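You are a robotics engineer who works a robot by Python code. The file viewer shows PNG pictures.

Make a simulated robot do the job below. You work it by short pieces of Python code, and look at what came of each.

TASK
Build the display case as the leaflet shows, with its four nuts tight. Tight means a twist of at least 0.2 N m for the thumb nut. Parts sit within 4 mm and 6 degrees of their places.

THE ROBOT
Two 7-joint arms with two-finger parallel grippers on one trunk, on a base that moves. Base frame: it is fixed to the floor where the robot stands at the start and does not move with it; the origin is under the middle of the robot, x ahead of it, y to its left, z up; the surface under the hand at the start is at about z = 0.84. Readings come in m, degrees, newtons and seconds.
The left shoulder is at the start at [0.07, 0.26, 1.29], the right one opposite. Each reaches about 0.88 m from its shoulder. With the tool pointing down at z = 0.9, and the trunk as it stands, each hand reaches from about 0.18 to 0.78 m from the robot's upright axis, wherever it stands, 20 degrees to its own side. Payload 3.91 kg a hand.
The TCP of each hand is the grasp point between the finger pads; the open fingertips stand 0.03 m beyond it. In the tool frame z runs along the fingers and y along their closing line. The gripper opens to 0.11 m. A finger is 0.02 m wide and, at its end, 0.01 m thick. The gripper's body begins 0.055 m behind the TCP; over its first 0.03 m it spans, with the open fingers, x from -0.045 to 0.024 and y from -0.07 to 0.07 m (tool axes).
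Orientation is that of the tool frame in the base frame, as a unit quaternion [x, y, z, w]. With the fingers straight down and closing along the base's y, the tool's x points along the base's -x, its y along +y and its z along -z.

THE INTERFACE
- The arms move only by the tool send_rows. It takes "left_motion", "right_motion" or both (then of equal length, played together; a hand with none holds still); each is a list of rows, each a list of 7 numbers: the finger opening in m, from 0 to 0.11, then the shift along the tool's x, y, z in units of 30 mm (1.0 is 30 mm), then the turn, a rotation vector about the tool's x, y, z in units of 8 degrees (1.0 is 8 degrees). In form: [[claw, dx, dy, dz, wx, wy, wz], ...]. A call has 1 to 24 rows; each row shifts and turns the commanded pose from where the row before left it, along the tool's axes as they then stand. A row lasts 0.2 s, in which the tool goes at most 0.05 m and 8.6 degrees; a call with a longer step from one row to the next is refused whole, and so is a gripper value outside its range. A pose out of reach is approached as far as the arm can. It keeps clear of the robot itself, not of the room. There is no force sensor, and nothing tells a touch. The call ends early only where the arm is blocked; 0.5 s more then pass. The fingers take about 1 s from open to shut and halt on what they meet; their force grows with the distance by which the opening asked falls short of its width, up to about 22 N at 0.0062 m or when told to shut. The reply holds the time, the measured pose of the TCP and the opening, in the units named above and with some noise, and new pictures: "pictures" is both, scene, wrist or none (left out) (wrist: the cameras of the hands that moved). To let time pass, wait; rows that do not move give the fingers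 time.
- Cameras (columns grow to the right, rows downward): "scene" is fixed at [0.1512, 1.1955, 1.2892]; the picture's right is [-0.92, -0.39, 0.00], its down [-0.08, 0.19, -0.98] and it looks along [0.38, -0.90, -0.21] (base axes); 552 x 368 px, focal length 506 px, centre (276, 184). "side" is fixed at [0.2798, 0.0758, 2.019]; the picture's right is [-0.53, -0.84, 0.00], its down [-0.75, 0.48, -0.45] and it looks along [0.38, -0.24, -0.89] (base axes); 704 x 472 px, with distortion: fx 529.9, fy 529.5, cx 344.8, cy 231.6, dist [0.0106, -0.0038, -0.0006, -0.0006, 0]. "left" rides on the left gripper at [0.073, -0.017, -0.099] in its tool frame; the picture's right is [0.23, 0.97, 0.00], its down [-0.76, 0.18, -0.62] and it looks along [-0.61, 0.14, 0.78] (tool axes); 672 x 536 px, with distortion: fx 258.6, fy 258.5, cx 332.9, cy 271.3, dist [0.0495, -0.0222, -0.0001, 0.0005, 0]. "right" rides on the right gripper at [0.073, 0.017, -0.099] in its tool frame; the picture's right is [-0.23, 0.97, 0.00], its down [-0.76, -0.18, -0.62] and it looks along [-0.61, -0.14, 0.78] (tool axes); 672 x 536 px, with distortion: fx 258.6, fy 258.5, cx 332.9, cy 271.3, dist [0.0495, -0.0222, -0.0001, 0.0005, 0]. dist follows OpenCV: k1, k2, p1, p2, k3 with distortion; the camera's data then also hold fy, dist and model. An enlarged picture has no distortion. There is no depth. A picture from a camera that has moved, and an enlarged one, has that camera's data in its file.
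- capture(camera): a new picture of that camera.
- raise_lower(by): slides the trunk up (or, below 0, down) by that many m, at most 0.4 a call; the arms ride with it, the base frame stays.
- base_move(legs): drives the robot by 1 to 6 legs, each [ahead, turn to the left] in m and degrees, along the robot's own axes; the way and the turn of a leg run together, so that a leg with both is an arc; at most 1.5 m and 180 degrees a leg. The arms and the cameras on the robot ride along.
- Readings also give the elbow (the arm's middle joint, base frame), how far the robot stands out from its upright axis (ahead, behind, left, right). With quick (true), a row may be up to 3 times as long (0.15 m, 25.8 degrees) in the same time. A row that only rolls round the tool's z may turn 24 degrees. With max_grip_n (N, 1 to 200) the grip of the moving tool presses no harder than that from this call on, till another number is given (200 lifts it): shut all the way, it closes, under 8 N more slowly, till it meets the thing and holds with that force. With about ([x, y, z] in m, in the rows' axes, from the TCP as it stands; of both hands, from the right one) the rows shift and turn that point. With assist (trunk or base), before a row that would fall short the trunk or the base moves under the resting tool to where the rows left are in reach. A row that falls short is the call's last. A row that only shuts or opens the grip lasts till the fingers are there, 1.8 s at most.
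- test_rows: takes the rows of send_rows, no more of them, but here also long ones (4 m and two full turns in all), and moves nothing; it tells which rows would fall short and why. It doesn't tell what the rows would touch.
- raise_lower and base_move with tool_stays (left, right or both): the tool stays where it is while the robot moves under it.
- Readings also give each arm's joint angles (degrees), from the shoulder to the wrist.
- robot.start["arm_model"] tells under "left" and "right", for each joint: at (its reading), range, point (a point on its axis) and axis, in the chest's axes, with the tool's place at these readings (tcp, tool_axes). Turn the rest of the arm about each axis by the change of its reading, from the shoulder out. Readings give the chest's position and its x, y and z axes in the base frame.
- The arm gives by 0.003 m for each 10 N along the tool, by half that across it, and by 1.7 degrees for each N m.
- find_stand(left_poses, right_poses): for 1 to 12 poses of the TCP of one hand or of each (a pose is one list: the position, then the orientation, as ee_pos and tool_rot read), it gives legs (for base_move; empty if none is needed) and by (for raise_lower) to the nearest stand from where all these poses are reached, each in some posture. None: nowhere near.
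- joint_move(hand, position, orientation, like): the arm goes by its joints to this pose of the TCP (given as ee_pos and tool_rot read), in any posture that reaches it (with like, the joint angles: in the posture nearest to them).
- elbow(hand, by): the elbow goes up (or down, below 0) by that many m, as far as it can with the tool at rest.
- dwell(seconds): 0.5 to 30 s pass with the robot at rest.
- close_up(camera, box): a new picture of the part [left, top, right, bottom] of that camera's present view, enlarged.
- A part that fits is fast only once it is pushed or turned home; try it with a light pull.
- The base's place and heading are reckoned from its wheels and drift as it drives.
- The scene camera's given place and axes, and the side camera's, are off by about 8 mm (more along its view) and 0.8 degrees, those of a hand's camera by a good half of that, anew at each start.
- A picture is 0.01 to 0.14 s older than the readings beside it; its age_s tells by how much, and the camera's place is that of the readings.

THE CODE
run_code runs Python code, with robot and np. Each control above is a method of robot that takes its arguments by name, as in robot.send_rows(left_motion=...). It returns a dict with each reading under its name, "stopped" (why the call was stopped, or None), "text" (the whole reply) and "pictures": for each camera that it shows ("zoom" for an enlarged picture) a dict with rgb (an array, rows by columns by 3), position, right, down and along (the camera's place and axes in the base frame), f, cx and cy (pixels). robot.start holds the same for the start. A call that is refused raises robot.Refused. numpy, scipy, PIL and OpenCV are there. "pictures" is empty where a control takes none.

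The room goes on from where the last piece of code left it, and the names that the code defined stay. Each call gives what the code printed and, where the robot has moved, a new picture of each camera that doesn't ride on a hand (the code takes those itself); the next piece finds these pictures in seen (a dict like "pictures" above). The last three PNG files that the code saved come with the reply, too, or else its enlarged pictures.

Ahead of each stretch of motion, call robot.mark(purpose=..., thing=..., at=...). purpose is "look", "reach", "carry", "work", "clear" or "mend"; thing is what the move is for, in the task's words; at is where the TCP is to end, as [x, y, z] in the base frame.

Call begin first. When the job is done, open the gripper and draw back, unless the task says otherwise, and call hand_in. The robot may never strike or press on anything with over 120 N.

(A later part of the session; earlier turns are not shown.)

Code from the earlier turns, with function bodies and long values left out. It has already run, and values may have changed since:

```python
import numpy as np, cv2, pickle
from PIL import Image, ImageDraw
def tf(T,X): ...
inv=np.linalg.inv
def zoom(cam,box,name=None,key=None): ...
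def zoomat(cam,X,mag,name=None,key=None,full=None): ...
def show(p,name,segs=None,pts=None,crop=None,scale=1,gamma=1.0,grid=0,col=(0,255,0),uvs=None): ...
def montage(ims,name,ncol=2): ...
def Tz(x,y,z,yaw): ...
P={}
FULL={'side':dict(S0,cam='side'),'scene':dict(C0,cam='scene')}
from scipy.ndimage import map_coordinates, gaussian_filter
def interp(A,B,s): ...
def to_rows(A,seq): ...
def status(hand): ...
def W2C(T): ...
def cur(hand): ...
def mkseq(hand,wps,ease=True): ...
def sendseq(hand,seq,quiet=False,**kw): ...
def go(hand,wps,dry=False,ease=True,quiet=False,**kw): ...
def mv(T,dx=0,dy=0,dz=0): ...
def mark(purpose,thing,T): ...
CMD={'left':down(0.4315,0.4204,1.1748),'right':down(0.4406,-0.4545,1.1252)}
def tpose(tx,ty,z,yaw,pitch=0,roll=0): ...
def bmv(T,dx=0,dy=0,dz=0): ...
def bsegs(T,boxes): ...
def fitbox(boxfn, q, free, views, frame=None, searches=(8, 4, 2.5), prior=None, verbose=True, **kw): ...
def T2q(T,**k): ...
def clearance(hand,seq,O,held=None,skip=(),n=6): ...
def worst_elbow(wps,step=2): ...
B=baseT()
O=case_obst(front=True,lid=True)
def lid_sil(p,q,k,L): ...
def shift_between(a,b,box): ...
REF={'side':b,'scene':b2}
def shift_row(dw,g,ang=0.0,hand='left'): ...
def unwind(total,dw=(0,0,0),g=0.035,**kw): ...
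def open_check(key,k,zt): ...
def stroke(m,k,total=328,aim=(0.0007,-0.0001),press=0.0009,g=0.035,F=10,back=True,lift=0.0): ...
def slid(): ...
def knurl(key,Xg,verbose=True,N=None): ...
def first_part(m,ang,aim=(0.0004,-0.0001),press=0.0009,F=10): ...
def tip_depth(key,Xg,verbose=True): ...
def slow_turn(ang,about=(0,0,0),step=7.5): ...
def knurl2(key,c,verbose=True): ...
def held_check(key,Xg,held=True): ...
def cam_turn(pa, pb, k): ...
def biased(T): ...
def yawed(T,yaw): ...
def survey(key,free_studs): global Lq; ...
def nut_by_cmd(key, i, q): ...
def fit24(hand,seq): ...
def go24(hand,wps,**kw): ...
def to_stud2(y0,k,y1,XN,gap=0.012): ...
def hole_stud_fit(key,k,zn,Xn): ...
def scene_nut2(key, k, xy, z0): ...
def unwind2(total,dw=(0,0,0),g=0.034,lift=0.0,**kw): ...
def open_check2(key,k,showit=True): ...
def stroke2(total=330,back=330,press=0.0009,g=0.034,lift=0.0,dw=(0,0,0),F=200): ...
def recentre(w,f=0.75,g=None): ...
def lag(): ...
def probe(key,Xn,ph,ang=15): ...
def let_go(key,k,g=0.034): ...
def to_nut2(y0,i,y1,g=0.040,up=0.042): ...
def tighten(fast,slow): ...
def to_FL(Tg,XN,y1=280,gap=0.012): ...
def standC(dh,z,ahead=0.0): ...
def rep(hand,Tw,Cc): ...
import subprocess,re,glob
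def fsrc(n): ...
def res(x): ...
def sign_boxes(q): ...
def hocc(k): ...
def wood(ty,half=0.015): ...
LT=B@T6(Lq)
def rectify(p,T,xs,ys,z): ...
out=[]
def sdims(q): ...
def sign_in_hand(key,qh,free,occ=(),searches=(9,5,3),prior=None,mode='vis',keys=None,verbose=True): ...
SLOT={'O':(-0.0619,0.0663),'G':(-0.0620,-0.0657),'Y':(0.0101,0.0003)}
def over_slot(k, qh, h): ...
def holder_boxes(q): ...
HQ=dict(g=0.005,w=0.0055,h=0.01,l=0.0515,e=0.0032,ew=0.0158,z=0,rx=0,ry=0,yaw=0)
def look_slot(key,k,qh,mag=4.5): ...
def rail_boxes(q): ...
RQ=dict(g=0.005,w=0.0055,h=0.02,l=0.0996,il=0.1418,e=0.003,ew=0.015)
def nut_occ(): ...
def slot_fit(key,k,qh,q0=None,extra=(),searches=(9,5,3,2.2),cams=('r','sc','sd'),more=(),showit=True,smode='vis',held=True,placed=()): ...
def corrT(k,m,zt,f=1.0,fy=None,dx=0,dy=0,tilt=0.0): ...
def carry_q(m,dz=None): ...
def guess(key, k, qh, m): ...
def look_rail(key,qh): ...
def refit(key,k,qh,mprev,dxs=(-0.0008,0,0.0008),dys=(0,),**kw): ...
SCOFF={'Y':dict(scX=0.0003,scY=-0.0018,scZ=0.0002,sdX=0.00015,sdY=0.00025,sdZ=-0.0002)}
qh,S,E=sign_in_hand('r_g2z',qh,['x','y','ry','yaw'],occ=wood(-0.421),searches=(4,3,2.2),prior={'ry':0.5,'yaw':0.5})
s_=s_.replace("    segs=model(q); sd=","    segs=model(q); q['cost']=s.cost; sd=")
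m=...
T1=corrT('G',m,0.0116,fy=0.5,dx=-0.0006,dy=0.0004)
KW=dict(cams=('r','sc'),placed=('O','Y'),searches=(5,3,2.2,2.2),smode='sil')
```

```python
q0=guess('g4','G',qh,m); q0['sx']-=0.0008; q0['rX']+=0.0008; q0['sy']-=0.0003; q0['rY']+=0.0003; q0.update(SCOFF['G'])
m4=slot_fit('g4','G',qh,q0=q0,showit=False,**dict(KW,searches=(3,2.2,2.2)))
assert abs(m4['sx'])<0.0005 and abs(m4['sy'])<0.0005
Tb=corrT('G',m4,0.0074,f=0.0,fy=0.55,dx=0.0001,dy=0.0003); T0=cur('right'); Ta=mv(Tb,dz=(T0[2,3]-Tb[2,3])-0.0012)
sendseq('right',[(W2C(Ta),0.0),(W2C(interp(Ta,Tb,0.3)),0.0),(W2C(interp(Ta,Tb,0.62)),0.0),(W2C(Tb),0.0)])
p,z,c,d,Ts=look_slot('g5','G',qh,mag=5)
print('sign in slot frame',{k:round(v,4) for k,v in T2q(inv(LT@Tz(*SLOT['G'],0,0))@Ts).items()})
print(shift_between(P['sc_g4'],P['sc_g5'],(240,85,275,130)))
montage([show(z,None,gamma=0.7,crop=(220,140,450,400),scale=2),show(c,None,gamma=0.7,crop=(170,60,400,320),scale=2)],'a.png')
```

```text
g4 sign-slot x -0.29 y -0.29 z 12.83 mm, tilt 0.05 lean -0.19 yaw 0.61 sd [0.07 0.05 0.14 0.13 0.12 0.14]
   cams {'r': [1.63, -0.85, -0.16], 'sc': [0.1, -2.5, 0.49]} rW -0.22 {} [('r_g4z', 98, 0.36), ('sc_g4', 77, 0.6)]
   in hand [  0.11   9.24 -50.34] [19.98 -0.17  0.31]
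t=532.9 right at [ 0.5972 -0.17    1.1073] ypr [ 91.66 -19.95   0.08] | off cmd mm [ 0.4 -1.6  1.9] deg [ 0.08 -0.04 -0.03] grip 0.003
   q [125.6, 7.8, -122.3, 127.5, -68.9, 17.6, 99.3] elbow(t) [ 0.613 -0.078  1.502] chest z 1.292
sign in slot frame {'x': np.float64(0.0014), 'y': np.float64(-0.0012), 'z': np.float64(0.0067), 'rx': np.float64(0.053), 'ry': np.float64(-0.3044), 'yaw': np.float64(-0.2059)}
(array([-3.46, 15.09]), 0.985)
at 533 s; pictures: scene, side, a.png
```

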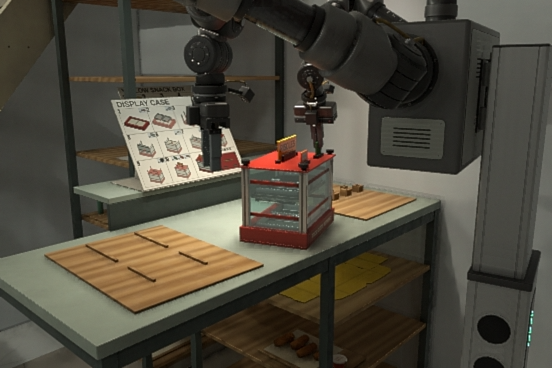

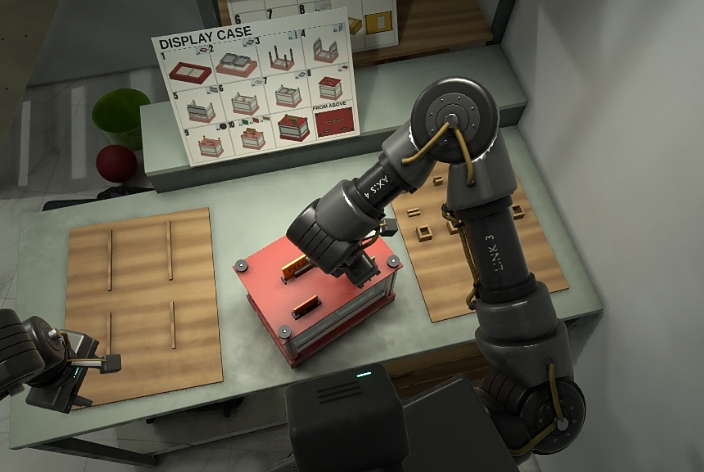

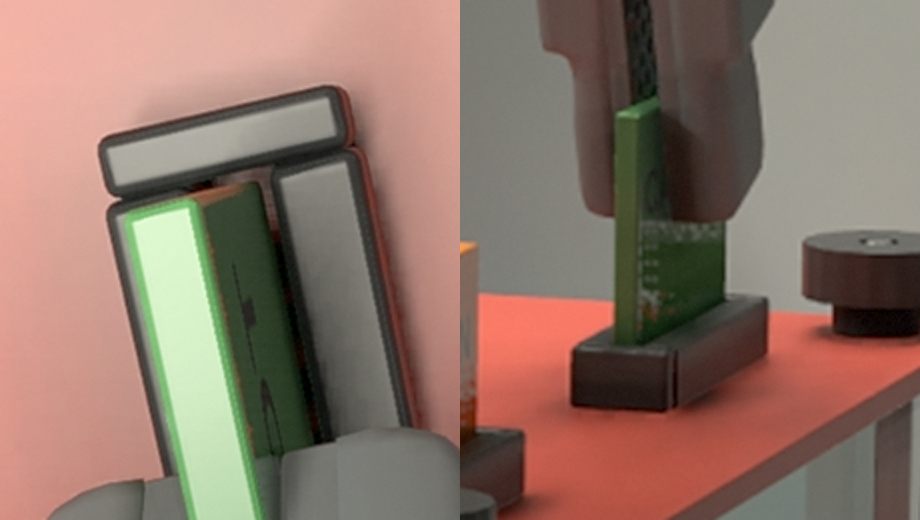

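```python
Tseat=bmv(cur('right'),-0.0004,0,-0.0116)
mark('work','green sign (CARROT)',Tseat)
go('right',[dict(T=Tseat,v=0.004)])
p,z,c,d,Ts=look_slot('g6','G',qh,mag=5)
m6=slot_fit('g6','G',qh,q0=dict(sx=0.0002,sy=0,sz=0.0002,srx=0,sry=0,syaw=0,scX=0.0002,scY=-0.0024,scZ=0.0005),cams=('sc',),placed=('O','Y'),searches=(6,3,2.2),showit=False,smode='vis')
print('sign in slot frame',{k:round(v,4) for k,v in T2q(inv(LT@Tz(*SLOT['G'],0,0))@Ts).items()}); slid()
F=LT@Tz(*SLOT['G'],0,0)
montage([show(z,None,gamma=0.7,crop=(220,140,450,400),scale=2),show(c,None,gamma=0.7,crop=(170,60,400,320),scale=2),show(c,None,gamma=0.7,crop=(170,60,400,320),scale=2,segs=bsegs(F,sign_boxes(qh)))],'a.png',3)
```

```text
t=533.9 right at [ 0.5973 -0.1699  1.0991] ypr [ 91.51 -20.13   0.43] | off cmd mm [ 0.9 -1.4  5.3] deg [-0.09 -0.38 -0.06] grip 0.003
   q [124.3, 7.4, -122.8, 127.3, -68.9, 16.2, 99.8] elbow(t) [ 0.616 -0.076  1.491] chest z 1.293
Traceback (most recent call last):
  File "code288", line 5, in <module>
    m6=slot_fit('g6','G',qh,q0=dict(sx=0.0002,sy=0,sz=0.0002,srx=0,sry=0,syaw=0,scX=0.0002,scY=-0.0024,scZ=0.0005),cams=('sc',),placed=('O','Y'),searches=(6,3,2.2),showit=False,smode='vis')
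numpy.linalg.LinAlgError: Singular matrix
at 534 s; pictures: scene, side, 1385_zoom.png, 1386_zoom.png, 1387_zoom.png
```

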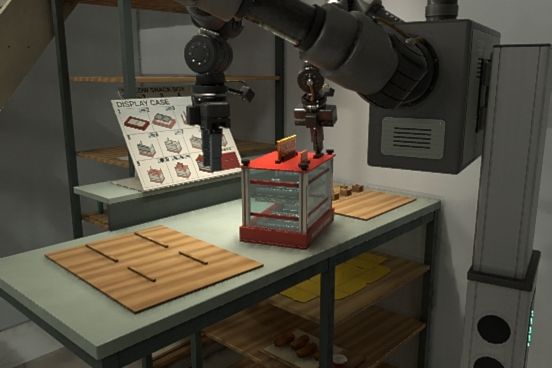

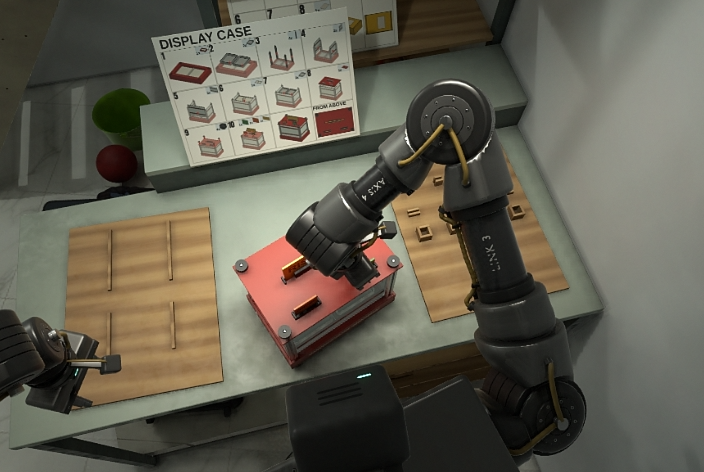

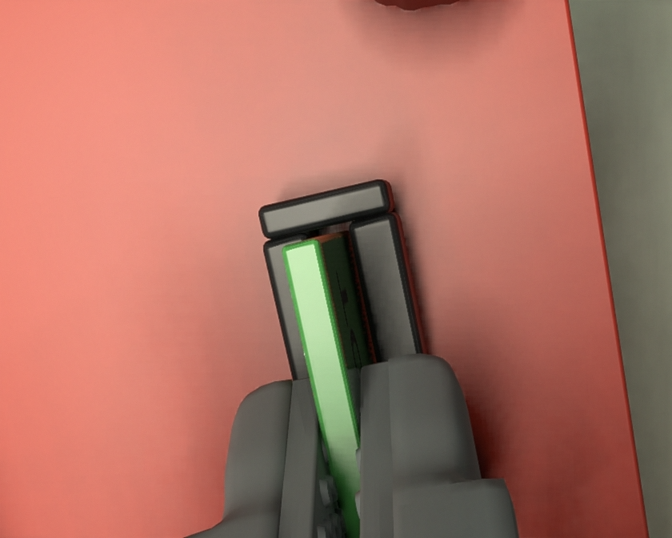

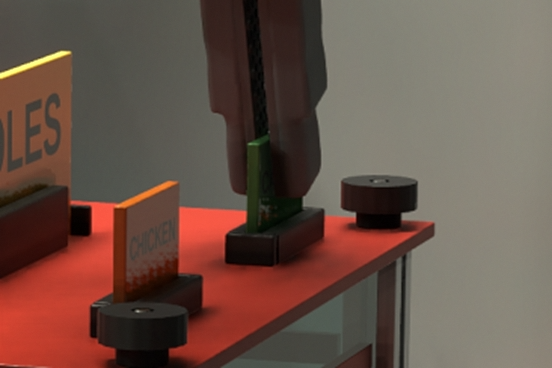

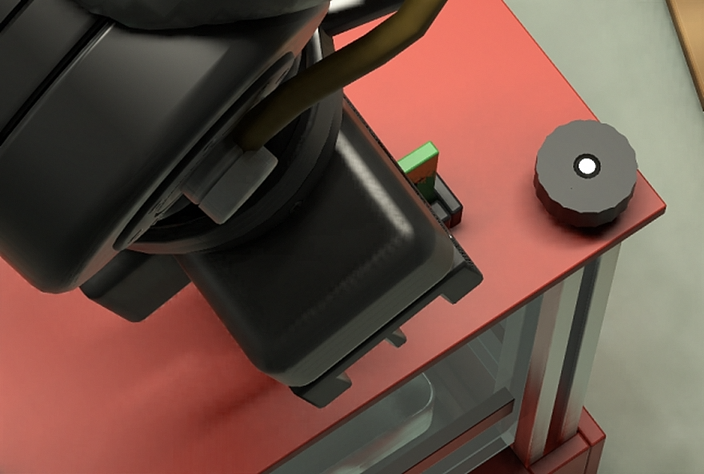

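```python
print(shift_between(P['sc_g5'],P['sc_g6'],(240,100,275,145)))
F=LT@Tz(*SLOT['G'],0,0); c=P['sc_g6']
montage([show(c,None,gamma=0.55,crop=(190,100,360,290),scale=3),show(c,None,gamma=0.55,crop=(190,100,360,290),scale=3,segs=bsegs(F,sign_boxes(qh))+bsegs(F,holder_boxes(HQ))[24:36])],'a.png',2)
```

```text
(array([-32.99,  12.12]), 0.609)
at 534 s; pictures: a.png
```

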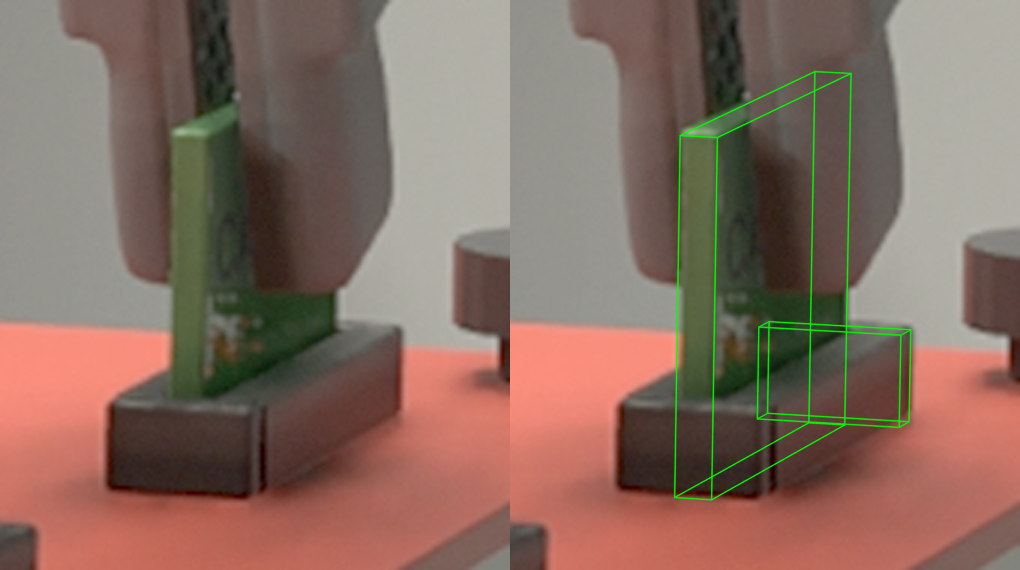

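```python
T0=mv(Tseat,dz=0.0028); Te=tpose(0.68,-0.19,1.15,82,0)
wps=[dict(T=mv(T0,dz=0.042),v=0.014,b=0.012),dict(T=Te,v=0.04,g=0.05)]
O['signG']=(LT@Tz(*SLOT['G'],0,0),(0,0,0.019),(0.002,0.025,0.019))
mark('clear','green sign (CARROT)',Te)
sendseq('right',[(W2C(T0),0.0),(W2C(T0),0.022)])
seq=fit24('right',mkseq('right',wps)); print(len(seq)); clearance('right',seq,O,n=10); worst_elbow(wps,3)
print(robot.test_rows(right_motion=to_rows(CMD['right'],seq))['text'][:300])
```

```text
t=534.7 right at [ 0.5986 -0.1695  1.0982] ypr [ 91.64 -20.03   0.16] | off cmd mm [ 2.2 -1.   1.6] deg [-0.   -0.12 -0.02] grip 0.0219
   q [124.3, 7.5, -122.7, 127.4, -68.9, 16.2, 99.8] elbow(t) [ 0.616 -0.076  1.491] chest z 1.2933
12
closest: [('tip1', 'signG', 9, 0), ('tip-1', 'signG', 9, 0), ('fin1', 'signG', 11, 0), ('tip1', 'hold-1', 12, 0), ('fin-1', 'signG', 12, 0), ('tip-1', 'hold-1', 12, 0), ('tip1', 'lid', 21, 0), ('tip-1', 'lid', 21, 0), ('tip1', 'paneF', 27, 0), ('body', 'signY', 29, 0)]
[(0, np.float64(0.0), np.float64(-0.097), 11), (3, np.float64(0.0), np.float64(-0.122), 15), (6, np.float64(0.0), np.float64(-0.257), 35), (9, np.float64(0.0), np.float64(-0.361), 54), (11, np.float64(0.0), np.float64(-0.376), 56)]
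every row is in reach
at 535 s; pictures: scene, side
```

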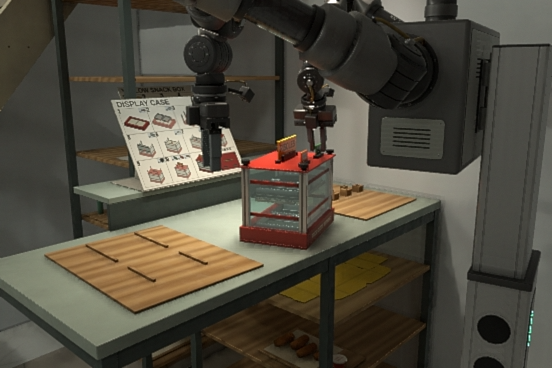

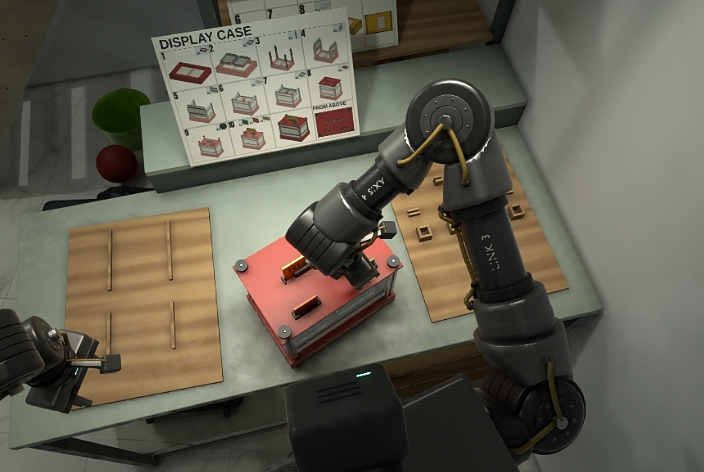

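```python
Te=tpose(0.68,-0.175,1.15,82,0); wps[1]['T']=Te
mark('clear','green sign (CARROT)',Te)
go24('right',wps)
a=zoomat('side',tf(B,[0,0,0.13]),2.9,key='sd_fin'); b=zoomat('scene',tf(B,[0,0,0.095]),2.9,key='sc_fin'); c=zoomat('side',tf(LT,[-0.02,0,0.02]),4.5,key='sd_fin2'); d=zoomat('scene',tf(LT,[0,0,0.02]),4.8,key='sc_fin2')
montage([show(a,None,gamma=0.85),show(b,None,gamma=0.7,scale=1.27),show(c,None,gamma=0.85),show(d,None,gamma=0.7,scale=1.27)],'a.png')
```

```text
t=537.7 right at [ 0.5886 -0.3843  1.1506] ypr [82.24  0.25  0.06] | off cmd mm [-0.7 -2.5  0.6] deg [ 0.24 -0.1   0.24] grip 0.0499
   q [138.4, 52.3, -134.6, 120.1, -73.0, 21.9, 59.9] elbow(t) [ 0.527 -0.359  1.459] chest z 1.2929
at 538 s; pictures: scene, side, a.png
```

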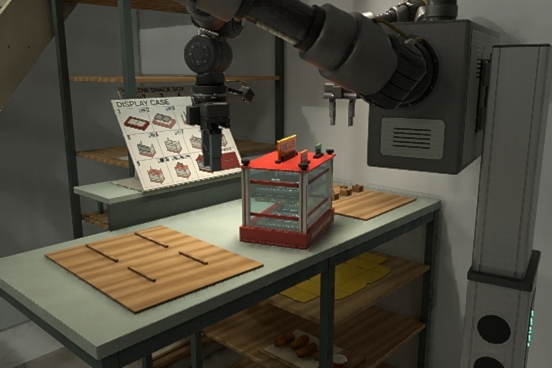

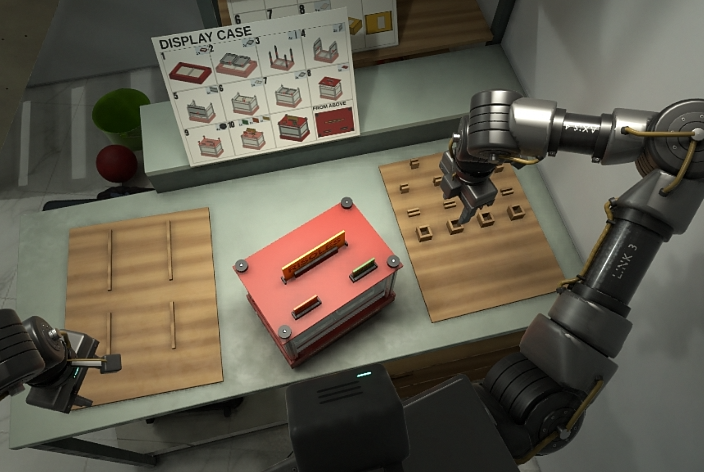

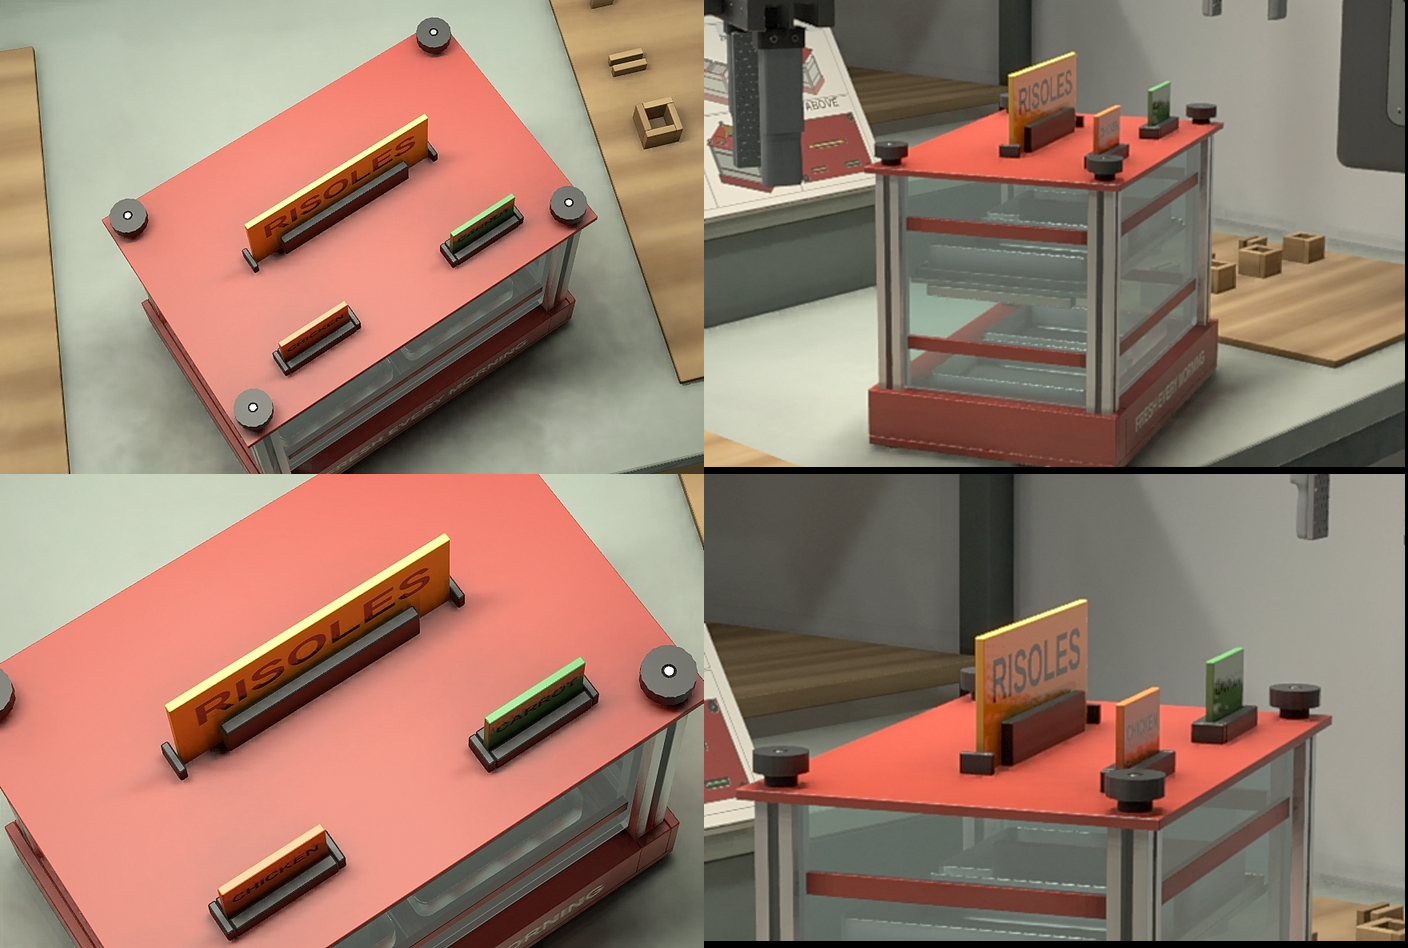

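```python
dims={'O':dict(t=0.004,L=0.05,H=0.038),'G':dict(t=0.004,L=0.05,H=0.038),'Y':dict(t=0.004,L=0.1397,H=0.0599)}
for k in 'OGY':
    zoomat('side',tf(LT,[*SLOT[k],0.02]),8 if k!='Y' else 6,key='sd_f'+k); zoomat('scene',tf(LT,[*SLOT[k],0.025]),8,key='sc_f'+k)
    F=LT@Tz(*SLOT[k],0,0); hb=rail_boxes(RQ) if k=='Y' else holder_boxes(HQ)
    occ=[(F,b_[0],np.array(b_[1])+0.0006) for b_ in hb]+nut_occ()+[O['sign'+n] for n in 'OGY' if n!=k]
    q_,E=fitbox(sign_boxes,dict(dims[k],x=0,y=0,z=0,rx=0,ry=0,yaw=0),['x','y','z','rx','ry','yaw'],[('sd_f'+k,(0,),occ),('sc_f'+k,(0,),occ)],frame=F,searches=(6,3,2.2),verbose=False)
    print(k,np.round([q_[a]*1e3 for a in'xyz'],2),np.round([q_[a] for a in('rx','ry','yaw')],2),[len(e) for e in E])
fs=sorted(glob.glob('*_zoom.png'),key=lambda f:int(f.split('_')[0]) if f.split('_')[0].isdigit() else -1)
ref=np.asarray(Image.open('1151_zoom.png').convert('RGB')).astype(float)
out=[]
for f in fs:
    n=f.split('_')[0]
    if n.isdigit() and 1120<int(n)<1230:
        im=np.asarray(Image.open(f).convert('RGB')).astype(float)
        if im.shape==ref.shape: out.append((int(n),round(float(np.corrcoef(im[200:].ravel(),ref[200:].ravel())[0,1]),2)))
print(out)
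```

```text
O [-0.55  1.51  0.91] [ 0.3  -0.28  0.15] [48, 36]
G [-0.85  1.34 -1.01] [1.51 1.45 0.65] [51, 31]
Y [-1.21  0.43  0.91] [0.09 0.45 0.14] [87, 69]
Traceback (most recent call last):
  File "code292", line 9, in <module>
    ref=np.asarray(Image.open('1151_zoom.png').convert('RGB')).astype(float)
                   ~~~~~~~~~~^^^^^^^^^^^^^^^^^
FileNotFoundError: [Errno 2] No such file or directory: '1151_zoom.png'
at 538 s; pictures: 1401_zoom.png, 1402_zoom.png, 1403_zoom.png
```

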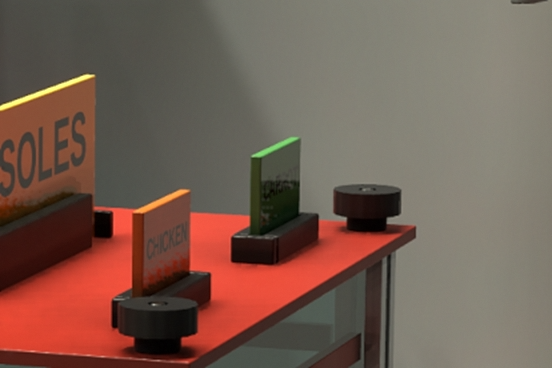

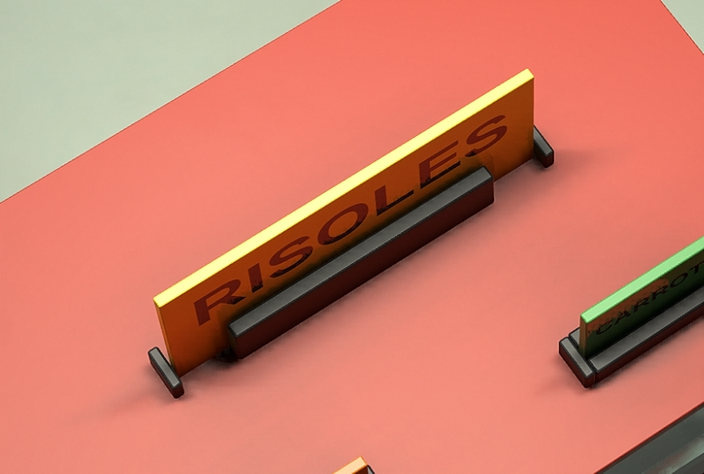

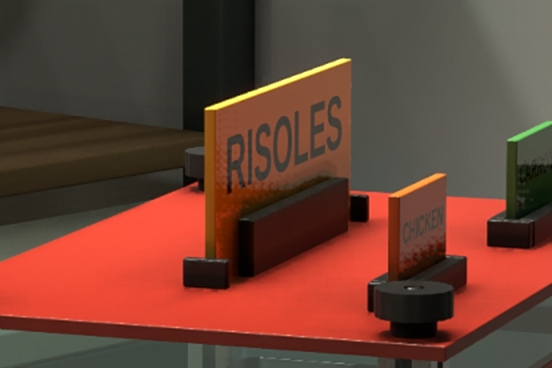

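```python
full=FULL['scene']
def same(key):
    p=P[key]; H_,W_=np.asarray(p['rgb']).shape[:2]; mg=p['f']/full['f']; l=full['cx']+0.5-(p['cx']+0.5)/mg; t=full['cy']+0.5-(p['cy']+0.5)/mg
    z=zoom('scene',[l,t,l+W_/mg,t+H_/mg]); print(key,'box',np.round([l,t,l+W_/mg,t+H_/mg],2),'f',p['f'],z['f'],'c',p['cx'],z['cx'],p['cy'],z['cy']); return z
now={k:same(k) for k in('c_n3e','c_n0e','c_n1e')}
montage([show(x,None,gamma=0.7,grid=50) for k in now for x in(P[k],now[k])],'a.png')
```

```text
c_n3e box [281.21 146.46 327.71 177.46] f 6001.2 5937.4 c -56.4 -58.7 451.1 448.3
c_n0e box [222.21 143.46 268.71 174.46] f 6001.2 5937.4 c 644.0 634.2 486.7 483.5
c_n1e box [307.2  133.46 353.7  164.46] f 6001.2 5937.4 c -365.0 -364.1 605.4 600.9
at 538 s; pictures: a.png
```

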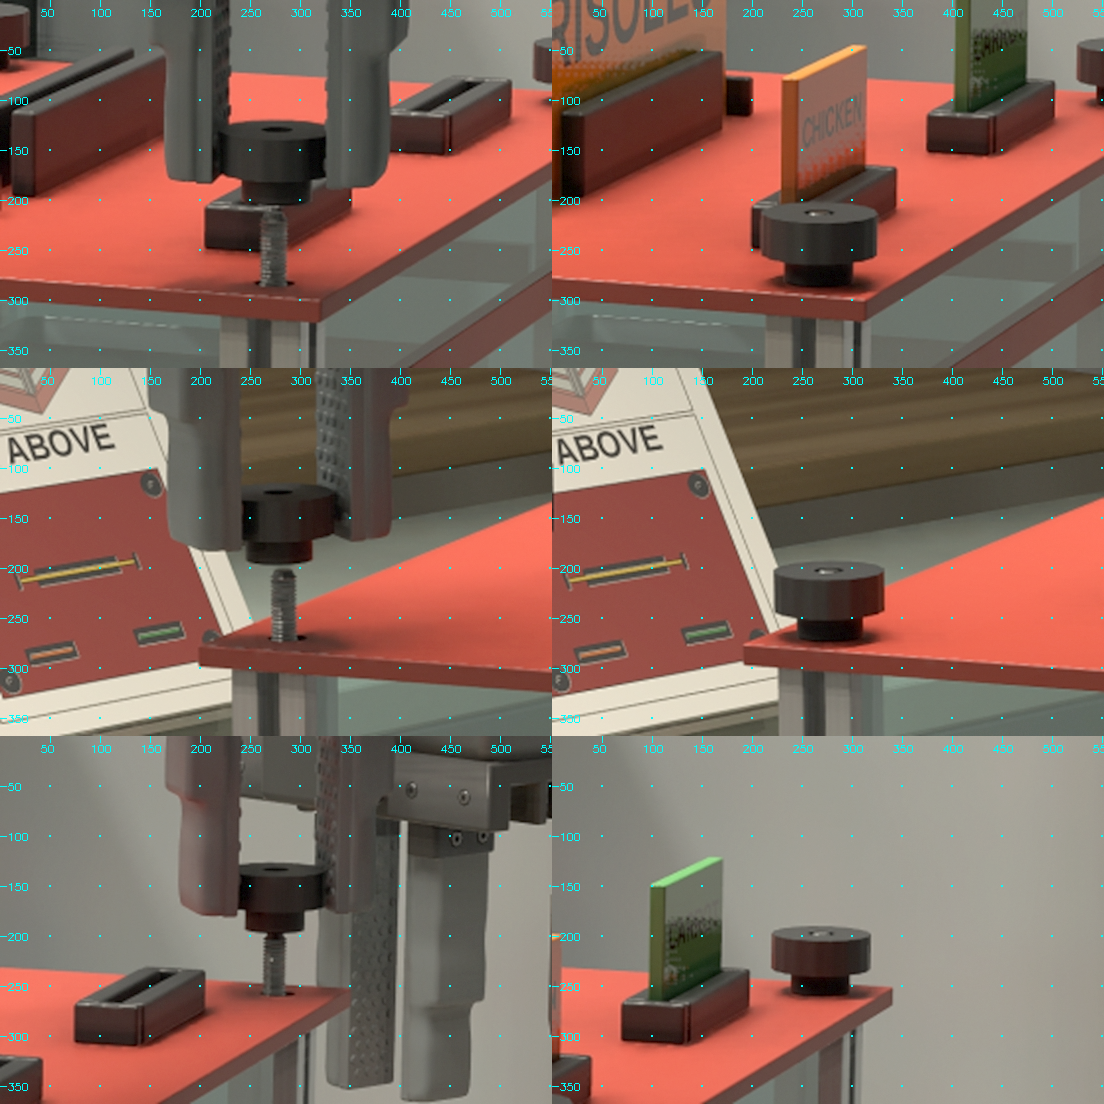

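```python
bx={'c_n3e':[281,146,327,177],'c_n0e':[222,143,268,174],'c_n1e':[307,133,353,164]}
now={k:zoom('scene',b_) for k,b_ in bx.items()}
for k in bx: print(k,[(P[k][a],now[k][a]) for a in('f','cx','cy')])
def edge_v(p,x0,x1,yf,w=5):
    im=gaussian_filter(np.asarray(p['rgb']).astype(float),(0.8,1.5,0)); ch=im[:,:,0]-im[:,:,1]; out=[]
    for x in range(x0,x1,3):
        y=int(round(yf(x))); g=np.abs(np.gradient(ch[y-w:y+w+1,x])); k=np.argmax(g); ww=np.maximum(g-0.5*g[k],0); out.append(y-w+ww@np.arange(len(g))/ww.sum()-yf(x))
    return np.mean(out)
tests={'c_n3e':[('lid lower edge, left of FL post',120,210,lambda x:303+(x-0)*(321-303)/320.),('lid top edge',120,210,lambda x:283+(x-0)*(301-283)/320.),('far edge',370,440,lambda x:80+(x-370)*0.055)],
       'c_n0e':[('lid lower edge',345,440,lambda x:298+(x-200)*(324-298)/352.),('lid top edge',370,460,lambda x:278+(x-200)*(304-278)/352.)]}
for k,L_ in tests.items():
    for nm,x0,x1,yf in L_: print(k,nm,'shift px %.2f (4.7 px/mm)'%(edge_v(now[k],x0,x1,yf)-edge_v(P[k],x0,x1,yf)))
print('FL: lid corner',shift_between(P['c_n3e'],now['c_n3e'],(325,255,420,325)),'right holder',shift_between(P['c_n3e'],now['c_n3e'],(400,135,500,165)))
print('BL: lid corner',shift_between(P['c_n0e'],now['c_n0e'],(185,275,228,310)),'leaflet',shift_between(P['c_n0e'],now['c_n0e'],(20,190,150,320)))
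```

```text
c_n3e [(6001.2, 6001.2), (-56.4, -56.4), (451.1, 451.1)]
c_n0e [(6001.2, 6001.2), (644.0, 644.0), (486.7, 486.7)]
c_n1e [(6001.2, 6001.2), (-365.0, -365.0), (605.4, 605.4)]
c_n3e lid lower edge, left of FL post shift px 0.30 (4.7 px/mm)
c_n3e lid top edge shift px 0.64 (4.7 px/mm)
c_n3e far edge shift px 0.14 (4.7 px/mm)
c_n0e lid lower edge shift px -0.05 (4.7 px/mm)
c_n0e lid top edge shift px -0.30 (4.7 px/mm)
FL: lid corner (array([0.51, 0.96]), 0.93) right holder (array([-0.02,  0.19]), 0.997)
BL: lid corner (array([-2.15,  0.22]), 0.98) leaflet (array([ 0.01, -0.  ]), 1.0)
at 538 s; pictures: 1407_zoom.png, 1408_zoom.png, 1409_zoom.png
```

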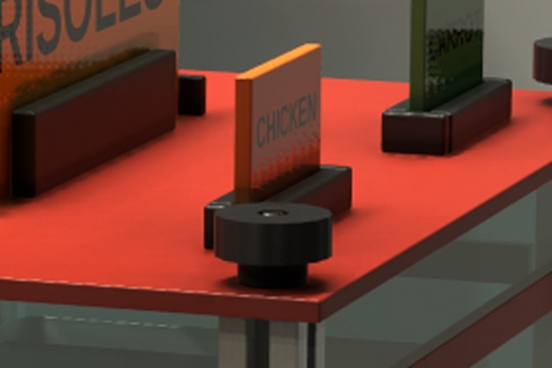

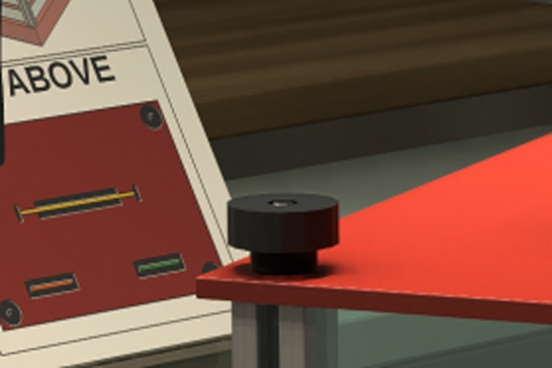

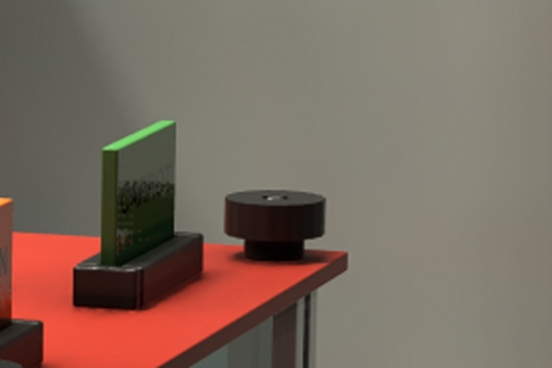

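```python
b2=zoomat('scene',tf(B,[0,0,0.09]),4,key='tmp2')
for nm,box in(('upper tray',(135,185,300,215)),('shelf + ledge',(128,222,305,260)),('lower tray',(140,322,310,345)),('pane stripe',(125,158,305,190))):
    try: print(nm,shift_between(REF['scene'],b2,box))
    except Exception as e: print(nm,'no match')
slid(); status('left'); status('right')
montage([show(REF['scene'],None,gamma=0.7,scale=1.25),show(b2,None,gamma=0.6,scale=1.25)],'a.png')
```

```text
upper tray (array([ 1.7, -0. ]), 0.995)
shelf + ledge (array([-0.06, -0.04]), 0.941)
lower tray (array([-0.01, -0.02]), 0.997)
pane stripe (array([ 1.23, -0.01]), 0.994)
base shift, scene px (0.62 mm): (array([ 0.02, -0.16]), 0.998) (array([ 0.83, -0.49]), 0.911)
t=537.7 left at [0.6543 0.327  1.1332] ypr [45.42  0.17  0.19] | off cmd mm [-1.9 -3.4 -1.8] deg [-0.02 -0.26  0.11] grip 0.0494
   q [128.2, 48.9, -118.9, 133.3, -74.1, 18.2, -135.8] elbow(t) [0.371 0.703 1.448] chest z 1.2929
t=537.7 right at [ 0.5886 -0.3843  1.1506] ypr [82.24  0.25  0.06] | off cmd mm [-0.7 -2.5  0.6] deg [ 0.24 -0.1   0.24] grip 0.0499
   q [138.4, 52.3, -134.6, 120.1, -73.0, 21.9, 59.9] elbow(t) [ 0.527 -0.359  1.459] chest z 1.2929
at 538 s; pictures: a.png
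```

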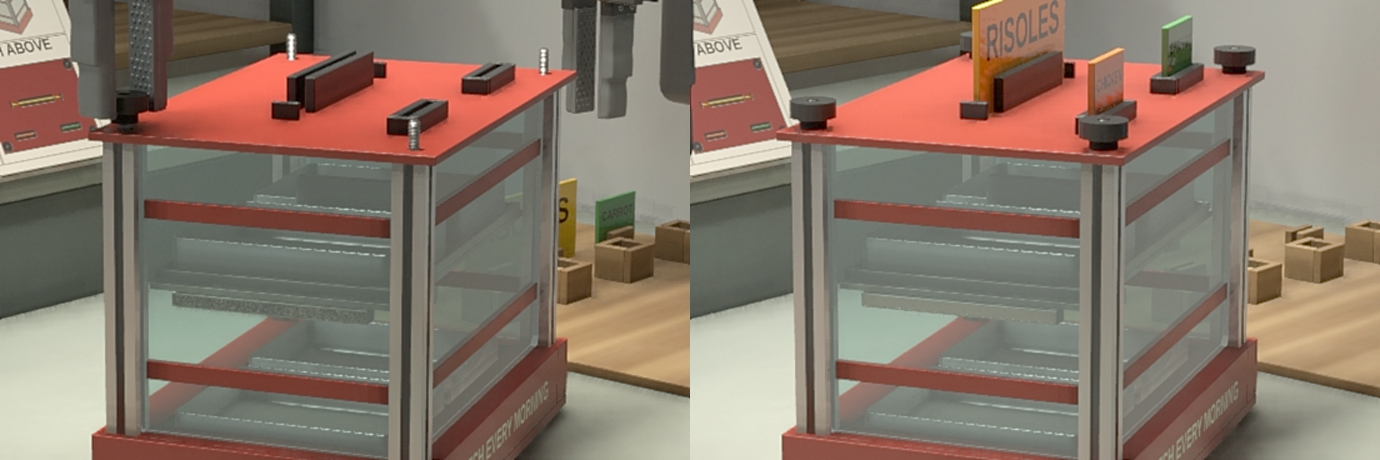

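Request:
hand_in()

```text
Handed in.
```

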